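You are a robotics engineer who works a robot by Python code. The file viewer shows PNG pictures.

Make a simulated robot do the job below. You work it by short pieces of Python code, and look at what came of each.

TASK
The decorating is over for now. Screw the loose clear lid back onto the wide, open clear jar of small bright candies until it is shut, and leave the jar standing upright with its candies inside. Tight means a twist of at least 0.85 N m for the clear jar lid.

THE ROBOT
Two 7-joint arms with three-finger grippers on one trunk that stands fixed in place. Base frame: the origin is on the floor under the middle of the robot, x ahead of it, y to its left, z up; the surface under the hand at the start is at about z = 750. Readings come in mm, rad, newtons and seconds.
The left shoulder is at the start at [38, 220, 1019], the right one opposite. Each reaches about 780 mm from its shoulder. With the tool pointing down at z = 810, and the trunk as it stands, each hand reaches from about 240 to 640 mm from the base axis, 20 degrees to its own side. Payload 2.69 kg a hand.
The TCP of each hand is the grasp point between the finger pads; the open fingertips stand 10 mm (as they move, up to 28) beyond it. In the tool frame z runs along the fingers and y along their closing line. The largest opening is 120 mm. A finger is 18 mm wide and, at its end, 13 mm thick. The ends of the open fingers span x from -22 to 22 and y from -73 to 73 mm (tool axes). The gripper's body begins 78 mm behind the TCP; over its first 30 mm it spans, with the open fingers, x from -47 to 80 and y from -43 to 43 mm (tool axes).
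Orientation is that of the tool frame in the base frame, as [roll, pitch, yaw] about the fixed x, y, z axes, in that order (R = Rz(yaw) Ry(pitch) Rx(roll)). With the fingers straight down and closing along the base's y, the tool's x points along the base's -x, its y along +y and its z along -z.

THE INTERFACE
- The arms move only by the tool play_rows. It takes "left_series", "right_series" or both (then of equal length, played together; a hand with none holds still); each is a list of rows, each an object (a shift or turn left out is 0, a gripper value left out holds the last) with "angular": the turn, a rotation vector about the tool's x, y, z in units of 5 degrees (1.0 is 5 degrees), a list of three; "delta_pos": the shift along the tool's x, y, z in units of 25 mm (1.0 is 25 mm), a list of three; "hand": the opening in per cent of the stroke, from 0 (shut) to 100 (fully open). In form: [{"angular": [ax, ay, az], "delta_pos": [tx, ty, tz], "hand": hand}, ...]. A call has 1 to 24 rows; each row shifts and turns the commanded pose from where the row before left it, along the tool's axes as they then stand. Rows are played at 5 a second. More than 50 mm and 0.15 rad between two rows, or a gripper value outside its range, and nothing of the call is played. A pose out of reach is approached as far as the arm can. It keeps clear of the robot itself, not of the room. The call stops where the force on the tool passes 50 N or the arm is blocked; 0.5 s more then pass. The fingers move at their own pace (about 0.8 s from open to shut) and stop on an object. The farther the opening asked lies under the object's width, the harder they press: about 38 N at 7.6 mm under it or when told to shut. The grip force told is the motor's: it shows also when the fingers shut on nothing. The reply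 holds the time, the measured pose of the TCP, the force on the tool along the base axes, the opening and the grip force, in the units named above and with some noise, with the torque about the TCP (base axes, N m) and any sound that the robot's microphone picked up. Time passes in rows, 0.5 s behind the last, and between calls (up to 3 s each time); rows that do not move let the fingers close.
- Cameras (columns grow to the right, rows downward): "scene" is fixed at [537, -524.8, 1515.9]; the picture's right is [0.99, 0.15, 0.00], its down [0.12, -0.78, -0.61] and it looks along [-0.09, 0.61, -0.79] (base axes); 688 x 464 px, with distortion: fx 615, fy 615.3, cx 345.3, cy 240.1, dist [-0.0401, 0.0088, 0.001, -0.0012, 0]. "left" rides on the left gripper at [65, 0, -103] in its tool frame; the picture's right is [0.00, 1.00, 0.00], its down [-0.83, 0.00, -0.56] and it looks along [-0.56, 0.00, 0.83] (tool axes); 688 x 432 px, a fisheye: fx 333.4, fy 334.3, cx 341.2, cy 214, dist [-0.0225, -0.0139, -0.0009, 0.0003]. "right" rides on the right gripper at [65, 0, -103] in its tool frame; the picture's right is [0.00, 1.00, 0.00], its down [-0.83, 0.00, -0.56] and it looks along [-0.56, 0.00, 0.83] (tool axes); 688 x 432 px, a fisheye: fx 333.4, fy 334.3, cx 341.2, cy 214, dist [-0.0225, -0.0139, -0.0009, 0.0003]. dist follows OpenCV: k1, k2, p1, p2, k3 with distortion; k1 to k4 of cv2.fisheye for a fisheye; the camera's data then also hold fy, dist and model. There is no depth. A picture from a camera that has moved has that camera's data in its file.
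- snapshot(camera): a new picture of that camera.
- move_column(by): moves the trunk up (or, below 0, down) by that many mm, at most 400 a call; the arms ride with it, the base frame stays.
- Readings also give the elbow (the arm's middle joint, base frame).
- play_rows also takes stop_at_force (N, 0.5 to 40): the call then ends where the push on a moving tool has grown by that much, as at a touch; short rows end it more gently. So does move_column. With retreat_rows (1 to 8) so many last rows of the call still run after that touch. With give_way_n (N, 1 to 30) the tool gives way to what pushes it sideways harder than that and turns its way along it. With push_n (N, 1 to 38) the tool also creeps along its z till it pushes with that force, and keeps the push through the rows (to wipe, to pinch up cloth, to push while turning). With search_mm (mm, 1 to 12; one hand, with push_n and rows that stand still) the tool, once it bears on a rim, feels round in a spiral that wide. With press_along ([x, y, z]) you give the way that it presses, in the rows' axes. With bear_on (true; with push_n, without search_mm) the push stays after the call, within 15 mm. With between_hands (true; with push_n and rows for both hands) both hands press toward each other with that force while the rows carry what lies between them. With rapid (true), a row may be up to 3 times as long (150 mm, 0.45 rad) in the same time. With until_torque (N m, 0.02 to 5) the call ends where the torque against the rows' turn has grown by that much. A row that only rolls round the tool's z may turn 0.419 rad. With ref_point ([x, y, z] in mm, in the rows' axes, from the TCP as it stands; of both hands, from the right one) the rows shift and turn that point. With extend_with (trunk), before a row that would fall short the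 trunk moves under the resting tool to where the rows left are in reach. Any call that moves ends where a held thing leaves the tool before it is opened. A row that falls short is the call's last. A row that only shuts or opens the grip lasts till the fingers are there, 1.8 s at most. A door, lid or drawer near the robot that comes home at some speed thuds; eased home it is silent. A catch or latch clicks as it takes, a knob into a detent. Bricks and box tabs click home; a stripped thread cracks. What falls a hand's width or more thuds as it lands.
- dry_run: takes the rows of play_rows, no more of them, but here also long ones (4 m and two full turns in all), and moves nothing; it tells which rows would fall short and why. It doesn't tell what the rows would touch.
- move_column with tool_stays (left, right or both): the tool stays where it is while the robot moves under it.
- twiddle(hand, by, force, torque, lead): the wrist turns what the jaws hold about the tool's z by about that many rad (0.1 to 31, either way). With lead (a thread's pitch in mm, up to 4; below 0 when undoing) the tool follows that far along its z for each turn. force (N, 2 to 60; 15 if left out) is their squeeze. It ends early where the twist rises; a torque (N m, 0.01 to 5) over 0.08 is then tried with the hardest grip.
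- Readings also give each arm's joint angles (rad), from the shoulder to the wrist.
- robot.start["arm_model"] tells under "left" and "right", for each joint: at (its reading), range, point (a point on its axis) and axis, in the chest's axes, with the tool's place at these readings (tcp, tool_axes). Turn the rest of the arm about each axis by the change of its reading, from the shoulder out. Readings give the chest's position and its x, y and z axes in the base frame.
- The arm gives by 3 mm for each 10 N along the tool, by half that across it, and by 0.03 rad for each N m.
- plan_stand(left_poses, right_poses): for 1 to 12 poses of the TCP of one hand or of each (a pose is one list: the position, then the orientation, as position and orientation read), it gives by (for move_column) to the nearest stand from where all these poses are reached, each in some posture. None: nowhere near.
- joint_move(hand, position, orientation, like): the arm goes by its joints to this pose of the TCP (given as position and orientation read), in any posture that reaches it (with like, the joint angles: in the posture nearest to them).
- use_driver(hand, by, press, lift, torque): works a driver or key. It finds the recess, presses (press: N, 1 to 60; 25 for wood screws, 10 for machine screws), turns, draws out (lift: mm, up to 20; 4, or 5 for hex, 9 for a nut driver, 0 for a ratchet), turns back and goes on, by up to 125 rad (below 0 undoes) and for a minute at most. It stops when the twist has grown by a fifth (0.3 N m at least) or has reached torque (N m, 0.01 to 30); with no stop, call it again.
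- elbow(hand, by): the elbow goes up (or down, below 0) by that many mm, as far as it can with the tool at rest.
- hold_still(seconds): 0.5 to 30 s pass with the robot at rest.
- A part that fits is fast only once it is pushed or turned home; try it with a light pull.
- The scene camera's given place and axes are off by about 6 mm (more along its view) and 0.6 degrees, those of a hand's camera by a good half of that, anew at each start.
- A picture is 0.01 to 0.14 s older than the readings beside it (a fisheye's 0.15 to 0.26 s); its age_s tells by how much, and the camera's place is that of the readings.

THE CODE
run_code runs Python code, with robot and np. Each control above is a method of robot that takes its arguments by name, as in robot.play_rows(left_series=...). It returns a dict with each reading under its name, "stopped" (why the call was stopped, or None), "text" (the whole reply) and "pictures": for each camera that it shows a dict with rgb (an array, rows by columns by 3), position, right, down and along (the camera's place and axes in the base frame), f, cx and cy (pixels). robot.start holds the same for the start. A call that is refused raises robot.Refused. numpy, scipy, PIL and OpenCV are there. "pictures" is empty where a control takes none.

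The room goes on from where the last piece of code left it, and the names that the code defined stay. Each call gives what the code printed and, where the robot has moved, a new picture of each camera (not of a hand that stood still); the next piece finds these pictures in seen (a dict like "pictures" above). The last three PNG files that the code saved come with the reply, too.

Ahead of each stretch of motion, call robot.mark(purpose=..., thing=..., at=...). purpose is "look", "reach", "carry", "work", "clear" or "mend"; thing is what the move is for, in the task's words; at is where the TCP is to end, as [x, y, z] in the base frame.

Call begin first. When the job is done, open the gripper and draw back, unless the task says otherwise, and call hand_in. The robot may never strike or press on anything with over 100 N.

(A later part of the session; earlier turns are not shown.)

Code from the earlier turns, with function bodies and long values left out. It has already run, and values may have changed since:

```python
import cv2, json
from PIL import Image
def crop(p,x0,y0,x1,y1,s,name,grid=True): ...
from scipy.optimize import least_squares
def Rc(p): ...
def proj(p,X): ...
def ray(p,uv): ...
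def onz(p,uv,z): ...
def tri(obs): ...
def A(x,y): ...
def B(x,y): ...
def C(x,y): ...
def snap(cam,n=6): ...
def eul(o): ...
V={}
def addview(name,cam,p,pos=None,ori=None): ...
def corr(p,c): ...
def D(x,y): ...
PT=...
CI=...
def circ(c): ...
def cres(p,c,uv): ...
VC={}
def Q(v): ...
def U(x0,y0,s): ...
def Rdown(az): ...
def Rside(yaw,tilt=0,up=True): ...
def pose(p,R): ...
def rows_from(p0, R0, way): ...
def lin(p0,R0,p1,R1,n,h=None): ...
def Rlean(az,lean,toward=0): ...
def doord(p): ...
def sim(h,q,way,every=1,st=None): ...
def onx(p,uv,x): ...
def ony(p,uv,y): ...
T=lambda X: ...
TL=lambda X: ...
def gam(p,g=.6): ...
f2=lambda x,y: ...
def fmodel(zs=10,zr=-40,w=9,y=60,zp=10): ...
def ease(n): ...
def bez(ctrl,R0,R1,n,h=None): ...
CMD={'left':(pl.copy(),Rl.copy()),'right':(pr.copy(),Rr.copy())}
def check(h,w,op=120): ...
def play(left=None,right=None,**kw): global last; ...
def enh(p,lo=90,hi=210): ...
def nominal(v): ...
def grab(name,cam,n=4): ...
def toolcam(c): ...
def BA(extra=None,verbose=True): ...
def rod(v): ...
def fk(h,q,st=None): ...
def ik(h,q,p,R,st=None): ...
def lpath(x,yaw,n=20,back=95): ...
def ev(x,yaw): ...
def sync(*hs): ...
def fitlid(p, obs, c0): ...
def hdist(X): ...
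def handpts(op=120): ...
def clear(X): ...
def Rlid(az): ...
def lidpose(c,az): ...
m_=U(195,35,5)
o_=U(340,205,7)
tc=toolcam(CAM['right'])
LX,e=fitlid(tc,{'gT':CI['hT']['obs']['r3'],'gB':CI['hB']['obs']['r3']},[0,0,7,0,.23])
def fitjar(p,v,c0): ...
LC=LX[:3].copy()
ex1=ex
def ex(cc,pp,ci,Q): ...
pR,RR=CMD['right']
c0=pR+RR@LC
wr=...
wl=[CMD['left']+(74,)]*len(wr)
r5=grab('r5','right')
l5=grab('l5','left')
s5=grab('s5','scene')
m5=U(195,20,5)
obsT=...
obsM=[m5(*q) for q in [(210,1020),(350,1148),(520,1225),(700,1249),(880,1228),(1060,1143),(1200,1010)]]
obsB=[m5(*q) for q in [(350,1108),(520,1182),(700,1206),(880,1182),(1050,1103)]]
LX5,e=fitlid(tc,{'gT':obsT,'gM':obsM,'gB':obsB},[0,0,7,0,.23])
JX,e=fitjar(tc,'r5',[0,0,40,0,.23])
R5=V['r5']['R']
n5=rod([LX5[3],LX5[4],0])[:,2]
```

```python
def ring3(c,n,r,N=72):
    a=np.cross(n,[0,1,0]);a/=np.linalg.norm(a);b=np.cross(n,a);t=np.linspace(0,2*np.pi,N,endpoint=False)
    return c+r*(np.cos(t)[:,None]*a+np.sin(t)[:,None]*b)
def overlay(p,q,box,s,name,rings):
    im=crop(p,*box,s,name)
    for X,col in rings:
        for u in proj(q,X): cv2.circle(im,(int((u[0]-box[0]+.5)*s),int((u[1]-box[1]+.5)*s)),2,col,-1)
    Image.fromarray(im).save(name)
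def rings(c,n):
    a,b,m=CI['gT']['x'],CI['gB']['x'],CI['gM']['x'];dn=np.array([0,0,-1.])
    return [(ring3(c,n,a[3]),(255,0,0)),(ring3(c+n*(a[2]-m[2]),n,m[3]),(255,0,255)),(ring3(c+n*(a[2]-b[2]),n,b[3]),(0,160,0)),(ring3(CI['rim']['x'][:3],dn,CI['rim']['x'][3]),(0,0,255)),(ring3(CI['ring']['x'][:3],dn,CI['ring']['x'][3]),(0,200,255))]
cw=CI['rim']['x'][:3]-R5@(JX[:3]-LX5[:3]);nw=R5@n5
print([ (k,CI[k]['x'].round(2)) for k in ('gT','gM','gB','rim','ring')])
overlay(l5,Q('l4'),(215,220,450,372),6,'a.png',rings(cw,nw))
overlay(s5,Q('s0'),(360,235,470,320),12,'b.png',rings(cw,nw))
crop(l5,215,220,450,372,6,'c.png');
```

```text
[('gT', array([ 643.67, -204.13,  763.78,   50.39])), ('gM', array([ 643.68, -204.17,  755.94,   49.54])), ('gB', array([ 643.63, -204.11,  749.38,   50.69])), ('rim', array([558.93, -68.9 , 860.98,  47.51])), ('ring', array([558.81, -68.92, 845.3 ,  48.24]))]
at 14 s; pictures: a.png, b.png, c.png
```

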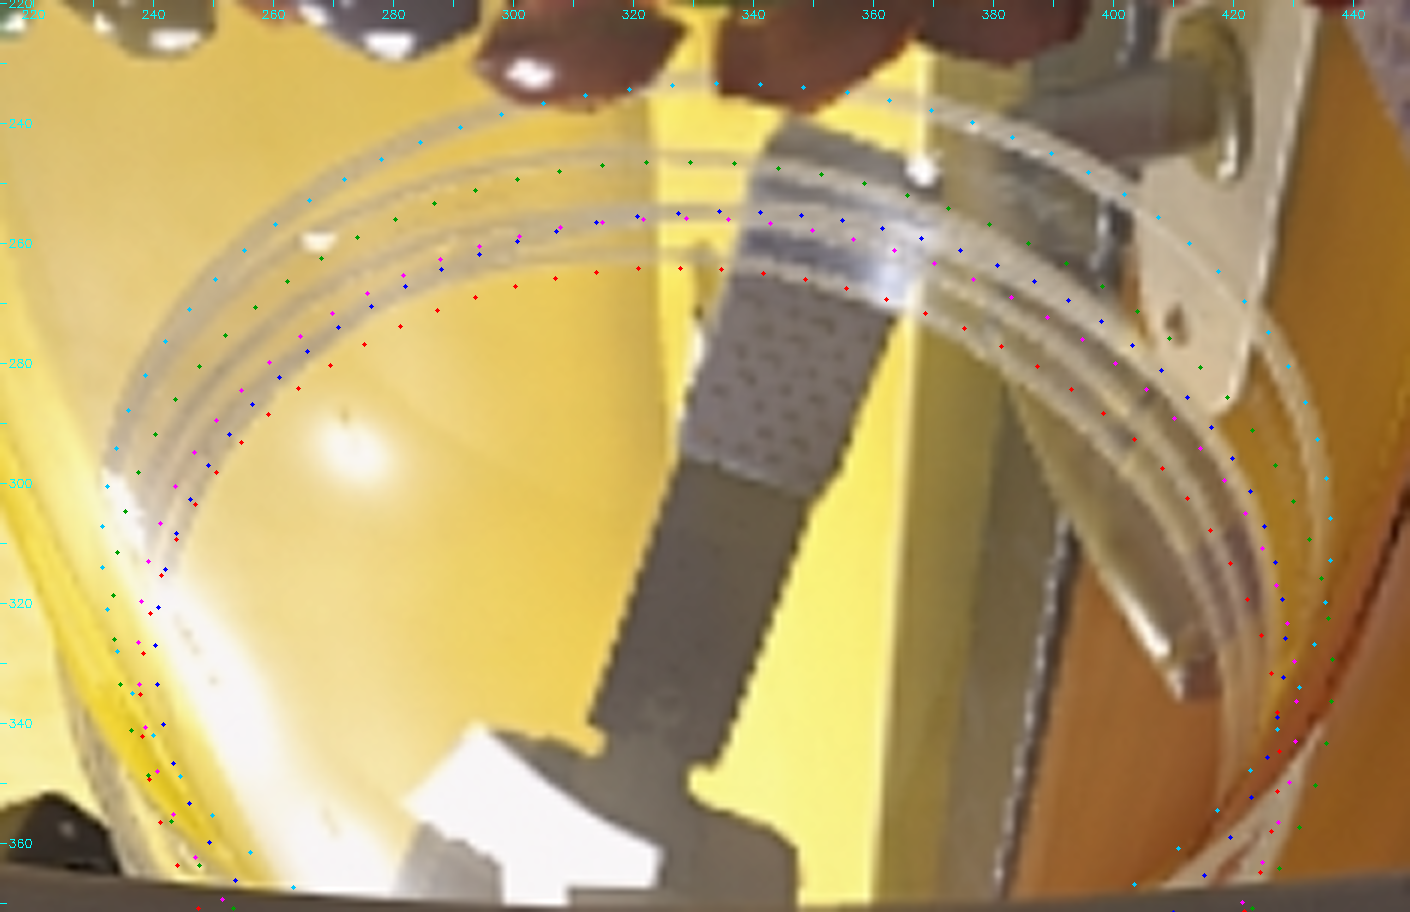

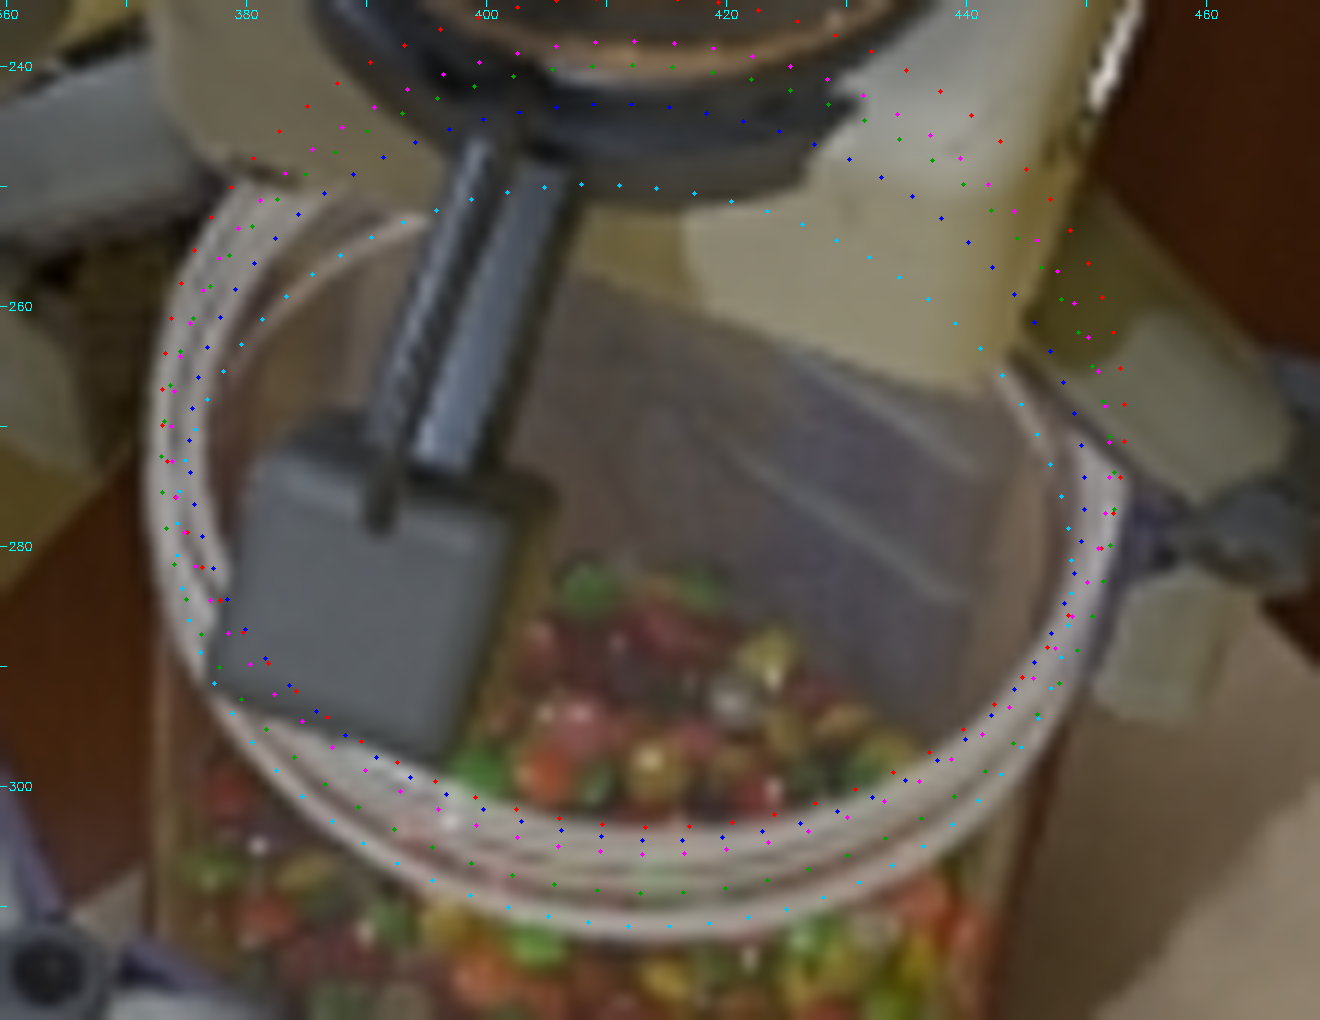

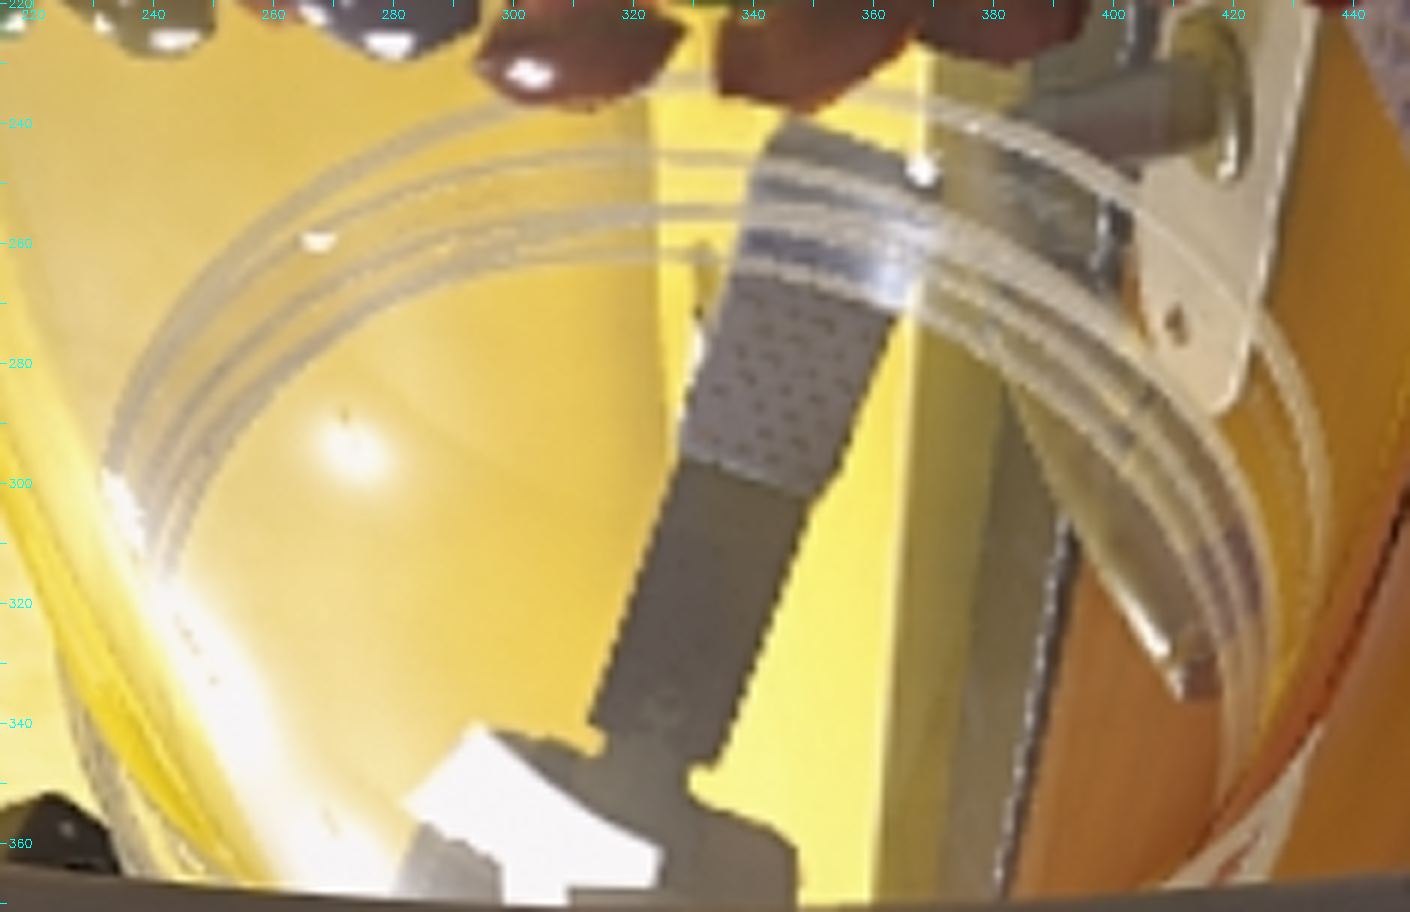

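```python
u5=U(215,220,6)
L5={'gB':[u5(*q) for q in [(200,330),(260,278),(400,200),(520,164),(640,153),(800,172),(900,203),(1275,640)]],
'gM':[u5(*q) for q in [(200,415),(300,318),(400,258),(1000,308),(1100,382),(1200,505),(1255,660)]],
'gT':[u5(*q) for q in [(540,261),(640,255),(800,272),(900,300),(1000,354),(1100,435),(1190,560),(1230,740)]],
'ring':[u5(*q) for q in [(118,450),(180,305),(280,210),(400,143),(860,97),(1000,130),(1120,189),(1280,340),(1325,500)]],
'rim':[u5(*q) for q in [(700,208),(800,212),(330,325),(440,262)]]}
R5o={'gT':obsT,'gM':obsM,'gB':obsB,'rim':CI['rim']['obs']['r5'],'ring':CI['ring']['obs']['r5']}
def rres(p,c,n,r,uv):
    uv=np.array(uv);w=ray(p,uv);X=p['position']+w*(((c-p['position'])@n)/(w@n))[:,None]-c
    d=X/np.linalg.norm(X,axis=1)[:,None];u=proj(p,c+r*d);t=proj(p,c+r*d+np.cross(n,d)*.05)-u;t/=np.linalg.norm(t,axis=1)[:,None]
    return (uv-u)[:,0]*t[:,1]-(uv-u)[:,1]*t[:,0]
OB=[('r5',5,R5o),('l4',5,L5),
('r4',4,{'gT':CI['iT']['obs']['r4'],'gB':CI['iB']['obs']['r4'],'rim':CI['rim']['obs']['r4'],'ring':CI['ring']['obs']['r4']}),
('l4',4,{'gT':CI['iT']['obs']['l4'],'gB':CI['iB']['obs']['l4'],'rim':CI['rim']['obs']['l4']}),('s0',4,{'gT':CI['iT']['obs']['s4'],'rim':CI['rim']['obs']['s0'],'ring':CI['ring']['obs']['s0']}),
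('r3',3,{'gT':CI['hT']['obs']['r3'],'gB':CI['hB']['obs']['r3'],'rim':CI['rim']['obs']['r3'],'ring':CI['ring']['obs']['r3']}),
('l3',3,{'gT':CI['hT']['obs']['l3'],'gB':CI['hB']['obs']['l3'],'rim':CI['rim']['obs']['l3'],'ring':CI['ring']['obs']['l3']}),('s0',3,{'gT':CI['hT']['obs']['s3'],'gB':CI['hB']['obs']['s3']})]
JC=CI['rim']['x'][:3].copy();dn=np.array([0,0,-1.])
def joint(OB):
    vs=sorted({o[0] for o in OB});ts=sorted({o[1] for o in OB})
    def res(x,pr=False):
        g=x[:8];r=[];Qs={}
        for i,v in enumerate(vs):
            c=x[8+6*i:14+6*i];Qs[v]=corr(Q(v),c);r+=list(c/np.array([2,2,2,.004,.004,.004]))
        for v,t,ob in OB:
            j=8+6*len(vs)+5*ts.index(t);c=JC+x[j:j+3];n=np.array([x[j+3],x[j+4],-1]);n/=np.linalg.norm(n)
            G={'gT':(c,n,g[0]),'gM':(c+n*g[3],n,g[1]),'gB':(c+n*g[4],n,g[2]),'rim':(JC,dn,g[5]),'ring':(JC+dn*g[7],dn,g[6])}
            for k,uv in ob.items():
                e=rres(Qs[v],*G[k],uv);r+=list(e/.5)
        return np.array(r)
    o=least_squares(res,np.r_[50.4,49.5,50.7,7.8,14.4,47.5,48.2,15.7,np.zeros(6*len(vs)),np.tile([0,0,15,0,0],len(ts))],x_scale='jac')
    print('geo',o.x[:8],'rms px',np.sqrt(np.mean(o.fun**2))*.5);out={}
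    for i,t in enumerate(ts):
        y=o.x[8+6*len(vs)+5*i:][:5];out[t]=y;print(t,'top',y[:3],'tilt',np.degrees(y[3:]),'bottom',y[:3]+o.x[4]*np.r_[y[3:],-1])
    return o.x[:8],out,{v:corr(Q(v),o.x[8+6*i:14+6*i]) for i,v in enumerate(vs)}
GEO,LP,QS=joint(OB)
```

```text
geo [50.058 49.04  50.351  7.605 14.411 47.491 48.38  16.043] rms px 0.7307634792103557
3 top [ 2.289 -5.044 32.515] tilt [-0.692 -0.268] bottom [ 2.115 -5.111 18.104]
4 top [ 1.728  1.813 20.633] tilt [-0.003 -0.608] bottom [1.727 1.66  6.222]
5 top [-0.672 -2.217 11.93 ] tilt [1.102 6.224] bottom [-0.395 -0.651 -2.482]
at 14 s; pictures: none, as the robot has not moved
```

```python
sync('left','right')
pR,RR=CMD['right'];LC=LX5[:3]+np.array([.8,0,-1.2]);c0=pR+RR@LC
nb=np.r_[LP[5][3:],-1];nb/=np.linalg.norm(nb);ax=np.cross(nb,dn);print(np.degrees(ax),np.degrees(RR.T@ax))
ax=RR[:,1]*(RR[:,1]@ax)
wr=[]
for d,f in (([.4,1.5,.3],0),([.6,2.2,.3],.1),([.7,2.5,-.5],.35),([.7,2.6,-1.5],.6),([.7,2.6,-2.7],.85),([.7,2.5,-3.9],1)):
    R=rod(ax*f)@RR;wr.append((c0+d-R@LC,R,None))
check('right',wr,104)
robot.mark(purpose='mend',thing='clear lid',at=[float(v) for v in wr[-1][0]])
r=play(right=wr,stop_at_force=10)
r6=grab('r6','right');l6=snap('left');s6=snap('scene')
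crop(r6,195,20,480,285,5,'a.png');crop(l6,215,220,450,372,6,'b.png');crop(s6,360,235,470,320,10,'c.png');
```

```text
[-6.187  1.095  0.   ] [ 0.532  6.26  -0.102]
right 6 max step 1.6 0.027 {'table': 111.0, 'tray': 108.0, 'door': 87.0, 'handle': 30.0, 'jar': 0.0, 'dark': 172.0} every row is in reach
right off cmd [ 0.392 -0.371 -2.143] [-0.236 -0.051  0.136]
time_s: 15.5
left_position: [559.5, -69.7, 794.2]
left_orientation: [0.536, 1.566, 0.006]
left_contact_force: [0.2, -0.8, 0.7]
left_torque: [0.08, -0.02, -0.03]
left_gripper_width: 96.7
left_finger_force: 37.3
left_joint angles: [2.007, -0.093, 0.531, 1.545, -0.349, 1.271, -0.449]
left_elbow: [327.7, 177.6, 1022.7]
right_position: [558.7, -70.8, 874.7]
right_orientation: [3.14, 0.116, -1.83]
right_contact_force: [0.0, 2.0, 1.9]
right_torque: [0.12, 0.18, -0.02]
right_gripper_width: 103.6
right_finger_force: 22.5
right_joint angles: [2.194, 0.145, 1.239, 0.838, -1.101, -1.454, -0.675]
right_elbow: [320.0, -237.4, 1088.4]
right joints allow a turn about the tool's z of: [3.84, -2.269]
trunk travel left (down, up): [-387.0, 51.0]
chest position: [19.2, 1.1, 1027.7]
chest axes: [[0.9393, 0.0, -0.343], [0.0, 1.0, 0.0], [0.343, 0.0, 0.9393]]
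at 15 s; pictures: scene, right, left, a.png, b.png, c.png
```

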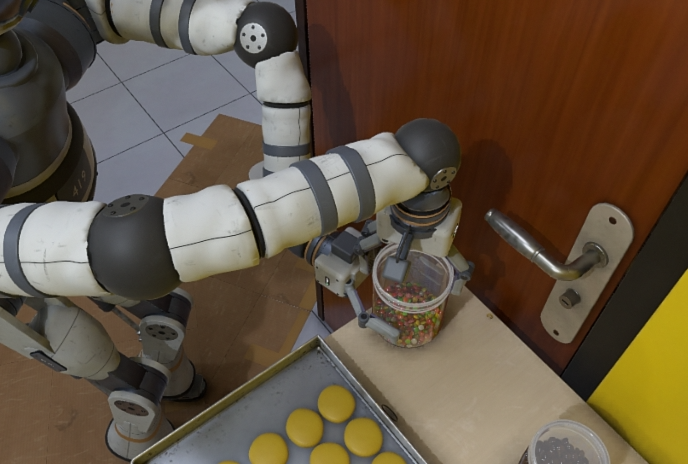

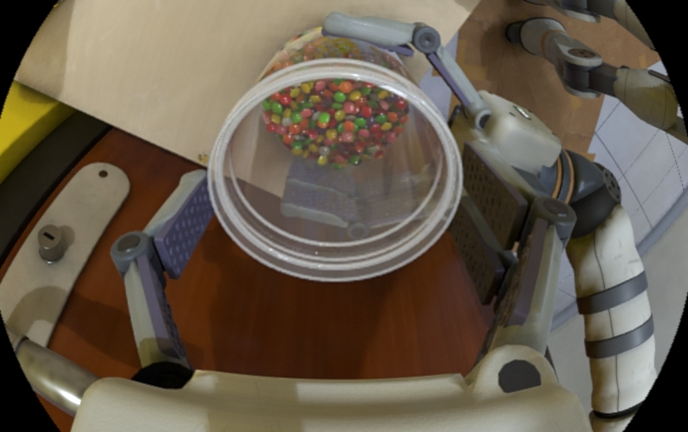

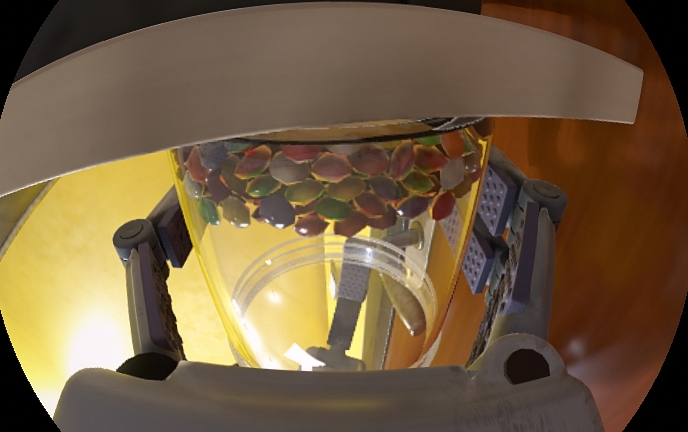

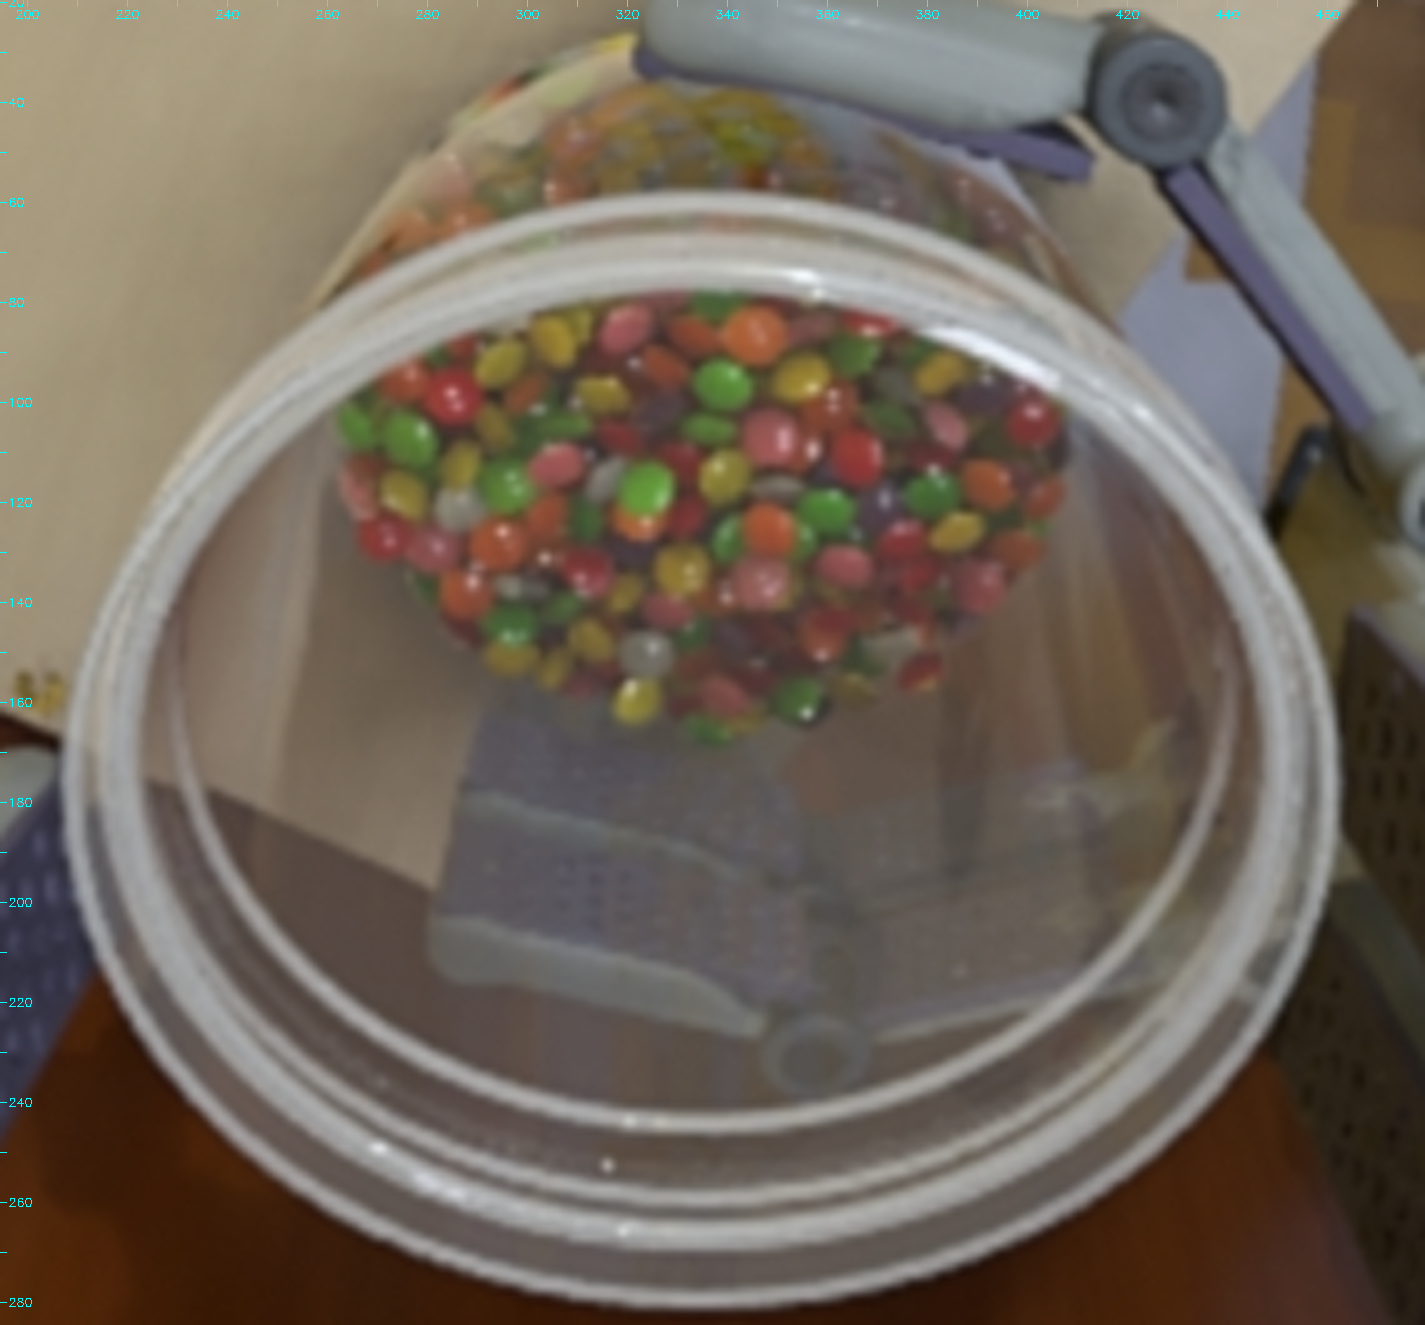

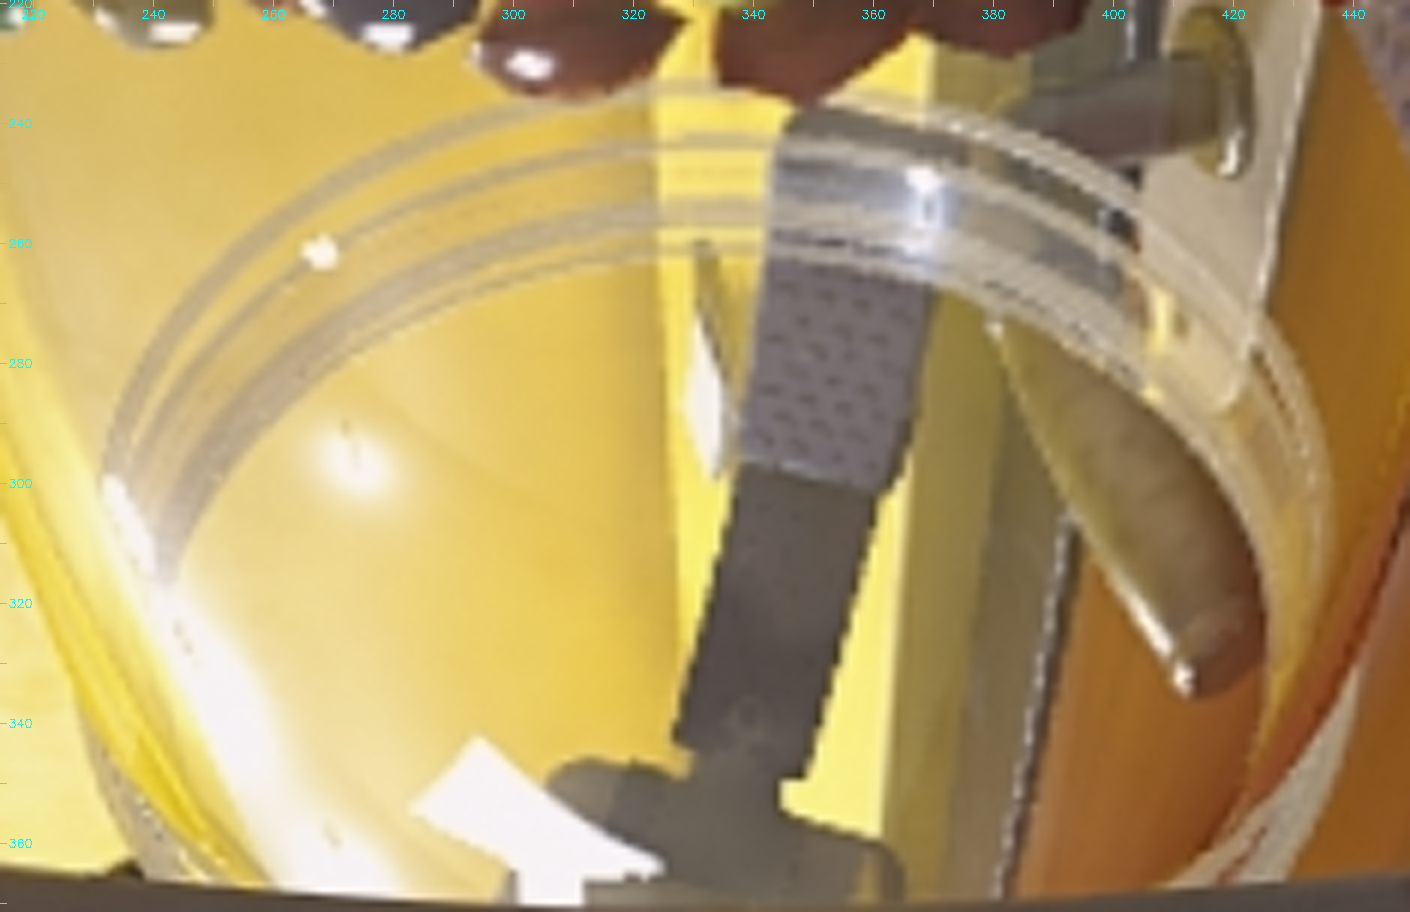

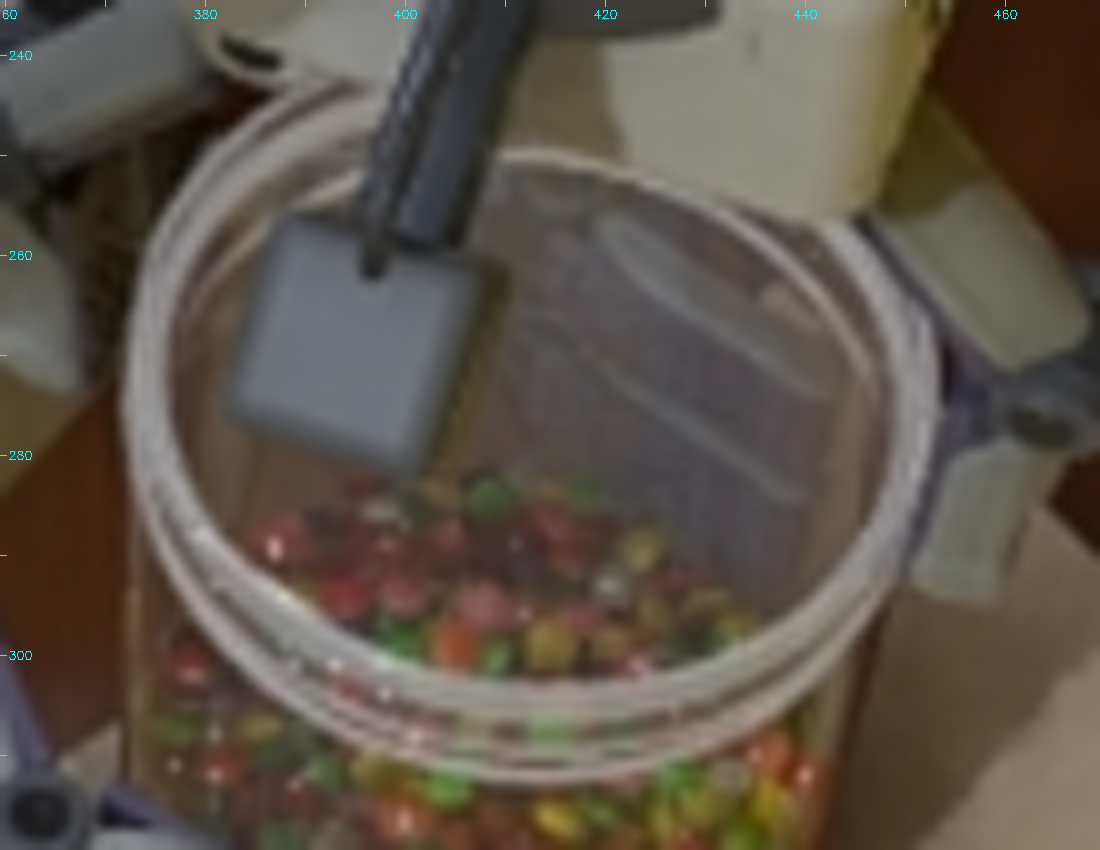

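```python
addview('l6','left',l6,last['left_position'],last['left_orientation']);nominal('l6');VC['l6']=VC['l4']
L6={'gB':[u5(*q) for q in [(150,430),(230,322),(420,202),(560,157),(700,141),(850,150),(1000,192),(1100,245),(1290,440)]],
'gT':[u5(*q) for q in [(350,352),(450,293),(560,261),(690,248),(850,260),(1000,307),(1100,370)]],
'ring':[u5(*q) for q in [(118,450),(185,303),(290,205),(410,140),(860,98),(1000,131),(1120,189),(1280,338),(1328,500)]]}
R6={'gT':[m5(*q) for q in [(72,790),(100,940),(200,1092),(340,1210),(520,1281),(700,1301),(870,1283),(1040,1225),(1190,1117),(1295,958),(1332,790),(400,345),(550,293),(700,277)]],
'gB':[m5(*q) for q in [(350,1098),(520,1174),(700,1198),(880,1176),(1050,1098),(700,203),(550,224),(880,234)]],
'ring':[m5(*q) for q in [(185,780),(240,912),(350,1022),(500,1096),(700,1123),(870,1102),(1000,1046),(1120,955),(1210,800)]]}
OB+=[('r6',6,R6),('l6',6,L6)]
GEO,LP,QS=joint(OB)
CI['gT']['x'][3],CI['gM']['x'][3],CI['gB']['x'][3]=GEO[:3]
LX6,e=fitlid(tc,{k:R6[k] for k in ('gT','gB')},[0,0,7,0,.12]);print(LX6[:3],np.degrees(LX6[3:]),e,V['r6']['R']@rod([LX6[3],LX6[4],0])[:,2])
sync('left','right');pR,RR=CMD['right'];c0=pR+RR@LX6[:3];print(c0)
def turn(c,p,R,angs,h=None): return [(c+rod(dn*a)@(p-c),rod(dn*a)@R,h) for a in np.radians(angs)]
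steps=np.r_[4,6,[8.4]*19,6,4];wr=turn(c0,pR,RR,np.cumsum(steps));print(steps.sum())
check('right',wr,104);sim('right',last['right_joint angles'],wr,4)
print([hdist(handpts(104)@R.T+p) for p,R,_ in wr])
```

```text
geo [49.985 49.013 50.375  7.594 14.362 47.458 48.347 16.026] rms px 0.7082569953149579
3 top [ 2.279 -5.069 32.504] tilt [-0.695 -0.28 ] bottom [ 2.104 -5.139 18.142]
4 top [ 1.719  1.786 20.623] tilt [-0.007 -0.614] bottom [1.717 1.632 6.261]
5 top [-0.659 -2.263 11.965] tilt [1.055 6.183] bottom [-0.394 -0.713 -2.397]
6 top [-0.581 -0.43   7.318] tilt [-0.148 -0.276] bottom [-0.618 -0.499 -7.044]
[-0.836  0.534  7.306] [0.642 7.169] 0.288270571728032 [ 0.007 -0.011 -1.   ]
[558.602 -69.04  867.54 ]
179.60000000000002
right 23 max step 0.3 0.147 {'table': 109.0, 'tray': 99.0, 'door': 32.0, 'handle': 14.0, 'jar': 0.0, 'dark': 167.0} every row is in reach
[558. -71. 875.] [ 2.24  0.16  1.18  0.94 -1.1  -1.38 -0.15] e0.000 elb [ 318. -242. 1101.] wr [ 541.  -90. 1094.] door 151
[557. -70. 875.] [ 2.29  0.14  1.09  0.98 -1.08 -1.34  0.47] e0.000 elb [ 315. -236. 1112.] wr [ 532.  -77. 1094.] door 148
[557. -69. 875.] [ 2.32  0.07  1.01  0.94 -1.04 -1.36  1.05] e0.000 elb [ 313. -217. 1118.] wr [ 532.  -61. 1094.] door 140
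[557. -68. 875.] [ 2.31 -0.02  0.94  0.8  -0.96 -1.43  1.57] e0.000 elb [ 313. -192. 1113.] wr [ 541.  -48. 1094.] door 127
[558. -67. 875.] [ 2.25 -0.12  0.87  0.57 -0.88 -1.54  2.05] e0.000 elb [ 315. -164. 1094.] wr [ 556.  -42. 1094.] door 113
[31.0, 34.0, 34.0, 33.0, 35.0, 38.0, 40.0, 40.0, 38.0, 35.0, 34.0, 35.0, 34.0, 27.0, 20.0, 16.0, 16.0, 18.0, 18.0, 17.0, 14.0, 14.0, 14.0]
at 15 s; pictures: scene
```

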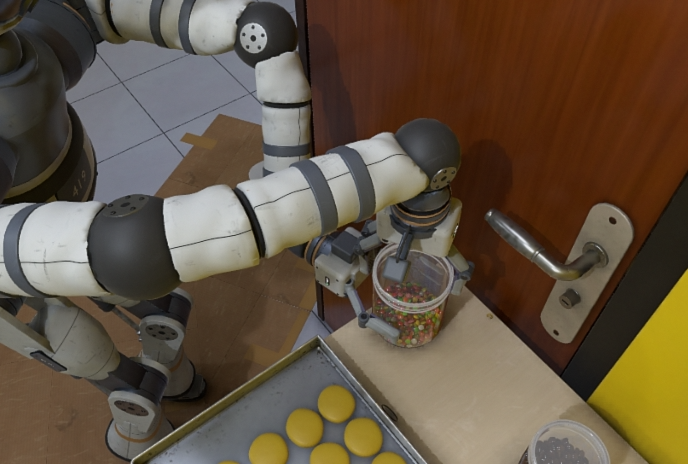

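```python
steps=np.r_[0,0,4,6,[8.2]*18,5,3];wr=turn(c0,pR,RR,np.cumsum(steps))
robot.mark(purpose='work',thing='clear lid',at=[float(v) for v in wr[-1][0]])
r=play(right=wr,push_n=6,press_along=[float(v) for v in RR.T@dn],until_torque=0.8)
r7=grab('r7','right');l7=grab('l7','left');s7=snap('scene')
crop(r7,195,20,480,285,5,'a.png');crop(l7,215,220,450,372,6,'b.png');crop(s7,360,235,470,320,10,'c.png');
```

```text
right off cmd [-0.169 -0.54  -1.6  ] [ 0.054 -0.456  0.172]
time_s: 20.6
left_position: [559.0, -69.3, 793.9]
left_orientation: [0.303, 1.568, -0.227]
left_contact_force: [-2.3, -0.8, -0.5]
left_torque: [0.05, 0.1, -0.09]
left_gripper_width: 96.7
left_finger_force: 36.2
left_joint angles: [2.009, -0.091, 0.531, 1.548, -0.351, 1.267, -0.445]
left_elbow: [325.4, 179.7, 1023.1]
right_position: [557.9, -67.9, 873.1]
right_orientation: [3.132, 0.115, 1.565]
right_contact_force: [1.3, -1.0, 5.6]
right_torque: [0.01, -0.11, 0.08]
right_gripper_width: 103.6
right_finger_force: 22.9
right_joint angles: [2.281, -0.157, 0.686, 0.572, -0.695, -1.499, 2.08]
right_elbow: [313.1, -157.6, 1100.5]
right joints allow a turn about the tool's z of: [1.047, -5.061]
trunk travel left (down, up): [-387.0, 51.0]
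chest position: [19.0, 1.0, 1027.6]
chest axes: [[0.9393, 0.0, -0.343], [0.0, 1.0, 0.0001], [0.343, -0.0001, 0.9393]]
at 21 s; pictures: scene, right, left, a.png, b.png, c.png
```

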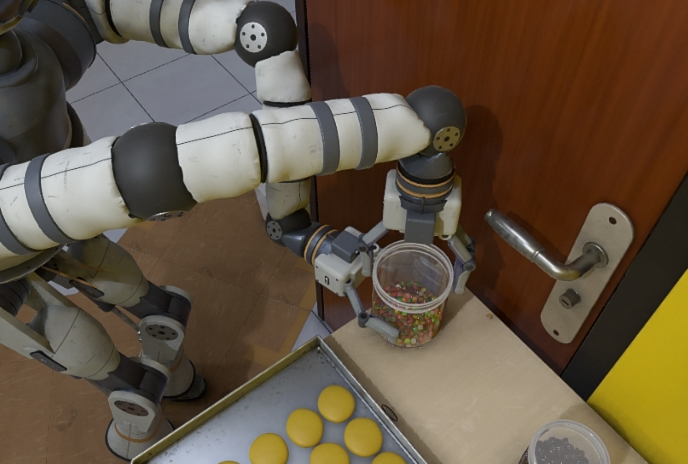

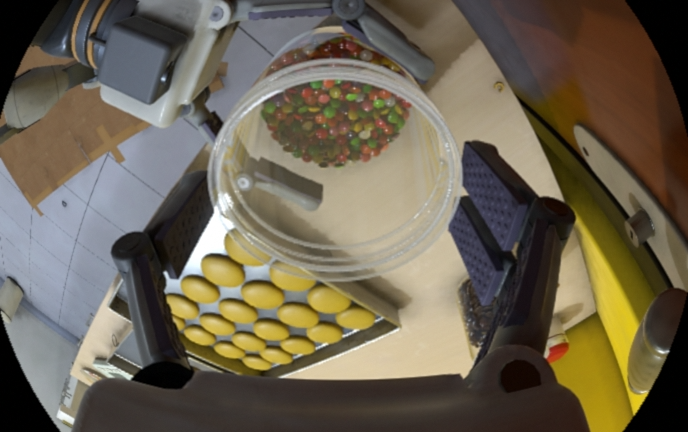

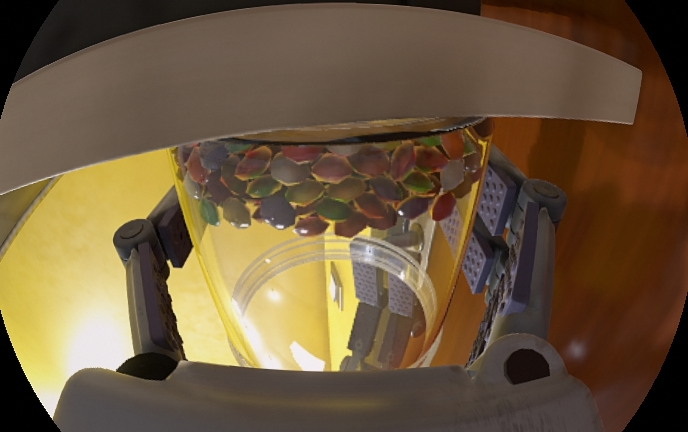

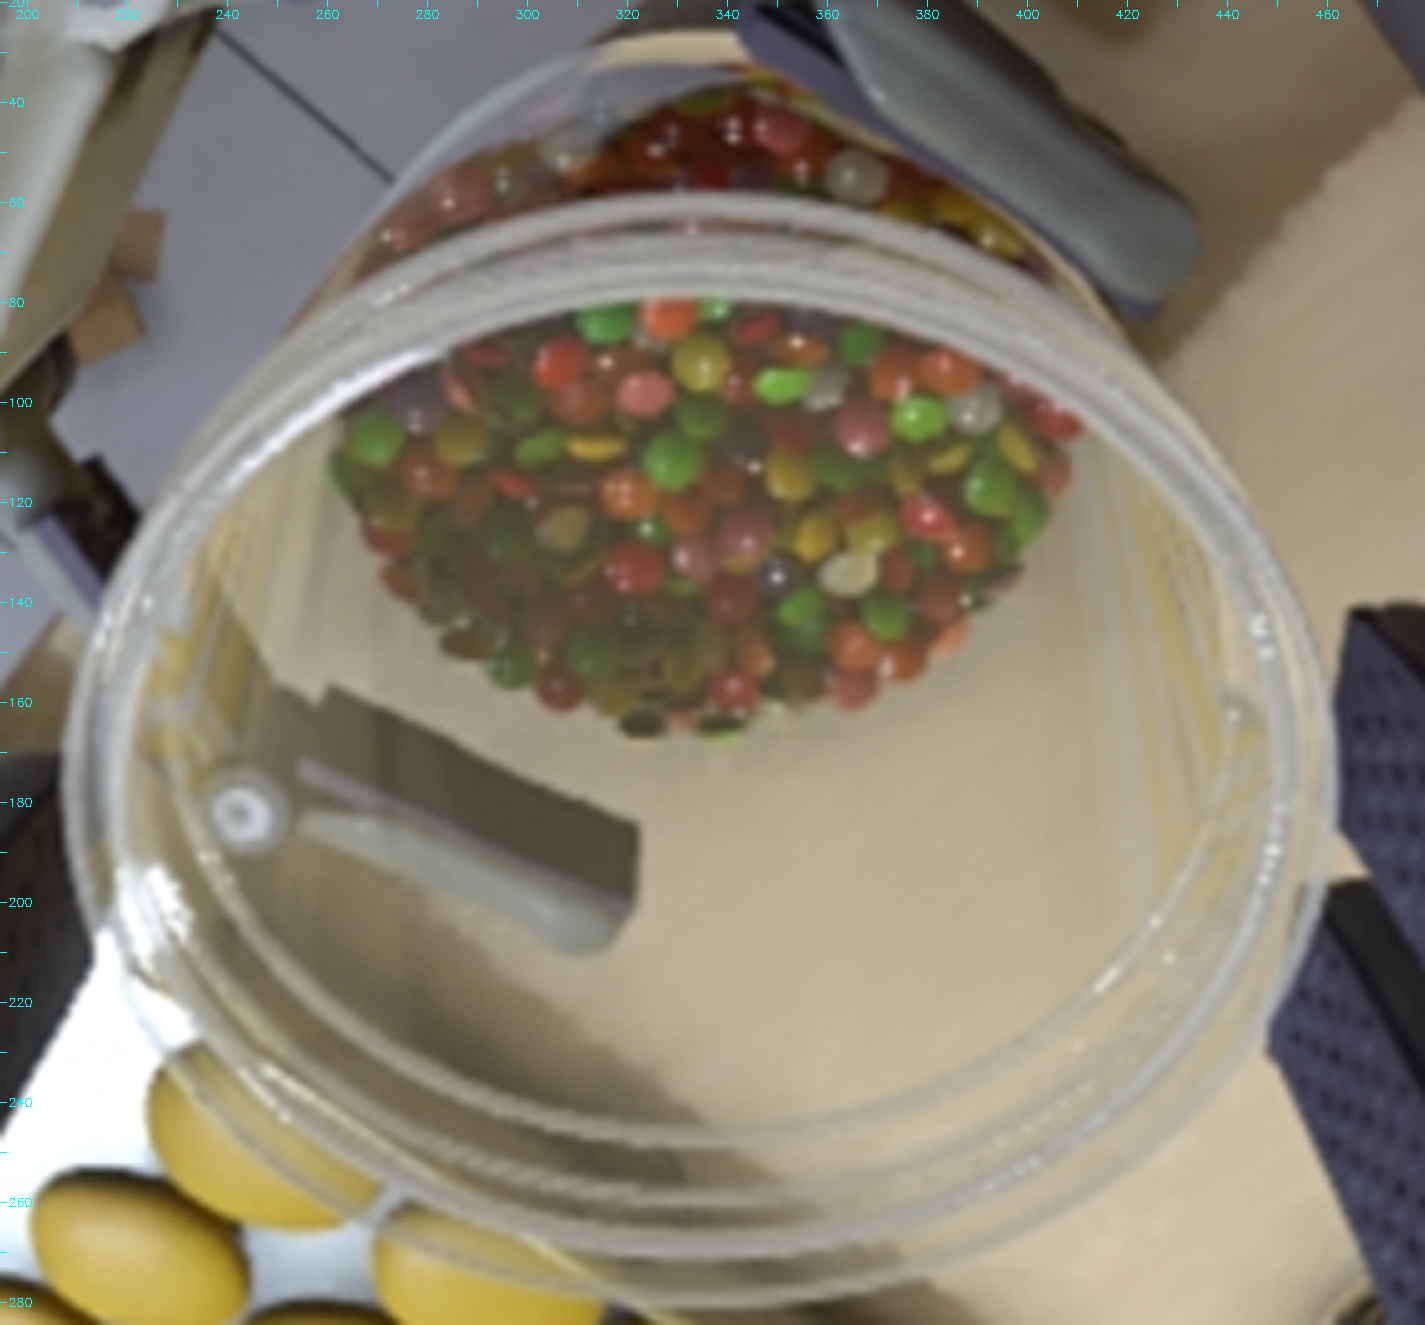

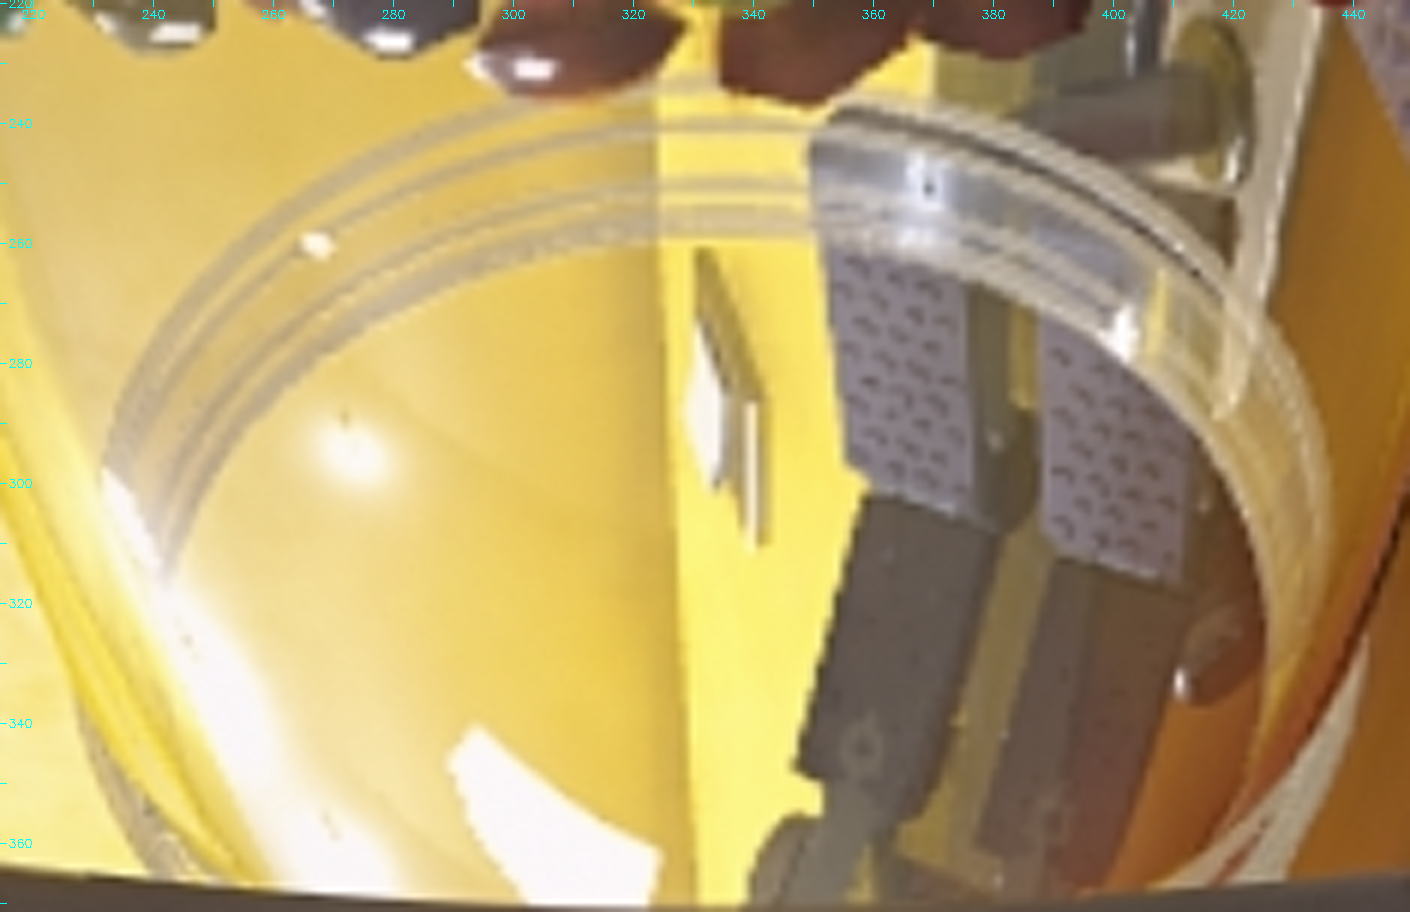

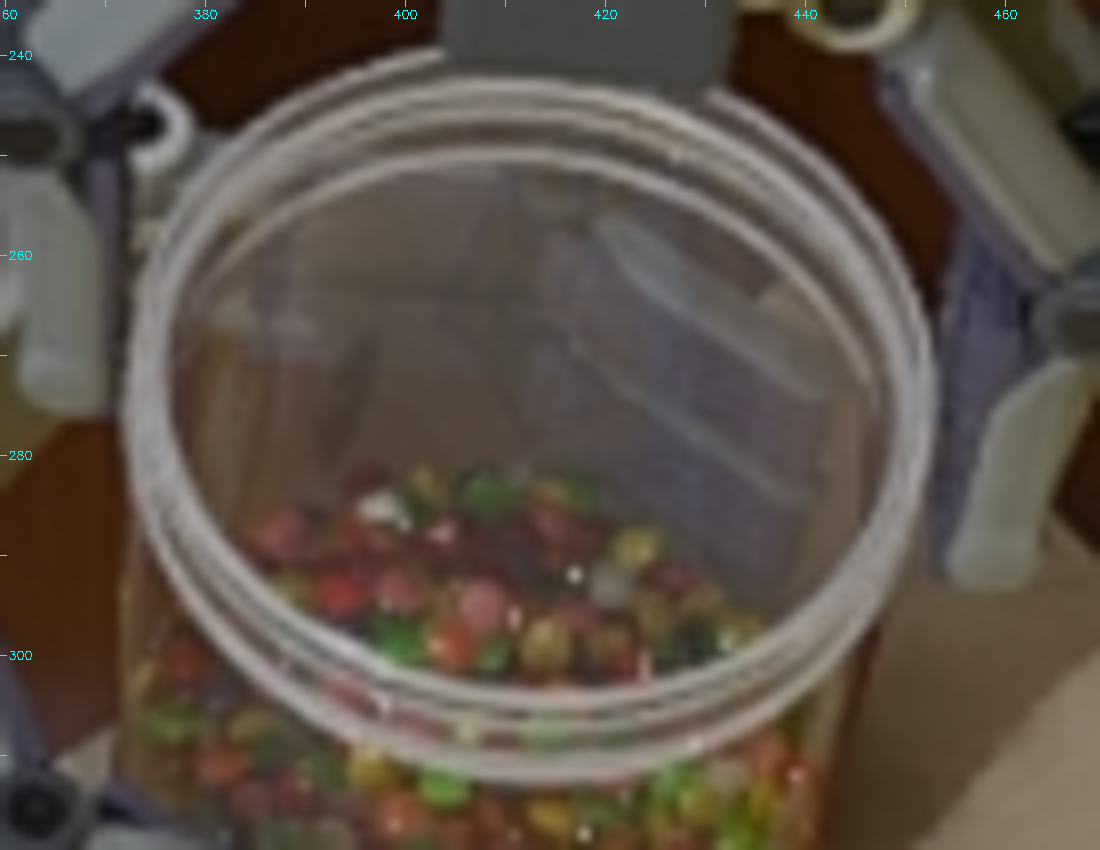

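```python
sync('left','right');pR,RR=CMD['right']
az0=np.degrees(np.arctan2(RR[1,0],RR[0,0]));print(az0)
pc=np.array([558.3,-69.3,870.6])
for az in range(60,345,10): print(az,hdist(handpts(115)@Rdown(az).T+pc-[0,0,1.5]),end=' | ')
def roll(p,az,steps,h=None): return [(p,Rdown(az+a),h) for a in np.cumsum(steps)]
wr=[(pR,RR,96),(pc,Rdown(az0+4),96)]+roll(pc,az0+4,[12,20,23,23,23,23,23,23,21,14,7])
wr+=[(wr[-1][0],wr[-1][1],79)]
print();check('right',wr,115)
```

```text
89.66789493797383
60 22.0 | 70 23.0 | 80 17.0 | 90 14.0 | 100 17.0 | 110 18.0 | 120 17.0 | 130 14.0 | 140 17.0 | 150 24.0 | 160 28.0 | 170 24.0 | 180 25.0 | 190 28.0 | 200 29.0 | 210 28.0 | 220 24.0 | 230 25.0 | 240 27.0 | 250 24.0 | 260 24.0 | 270 19.0 | 280 17.0 | 290 18.0 | 300 17.0 | 310 20.0 | 320 24.0 | 330 22.0 | 340 10.0 | 
right 14 max step 2.9 0.401 {'table': 111.0, 'tray': 95.0, 'door': 44.0, 'handle': 13.0, 'jar': 5.0, 'dark': 164.0} every row is in reach
at 21 s; pictures: scene
```

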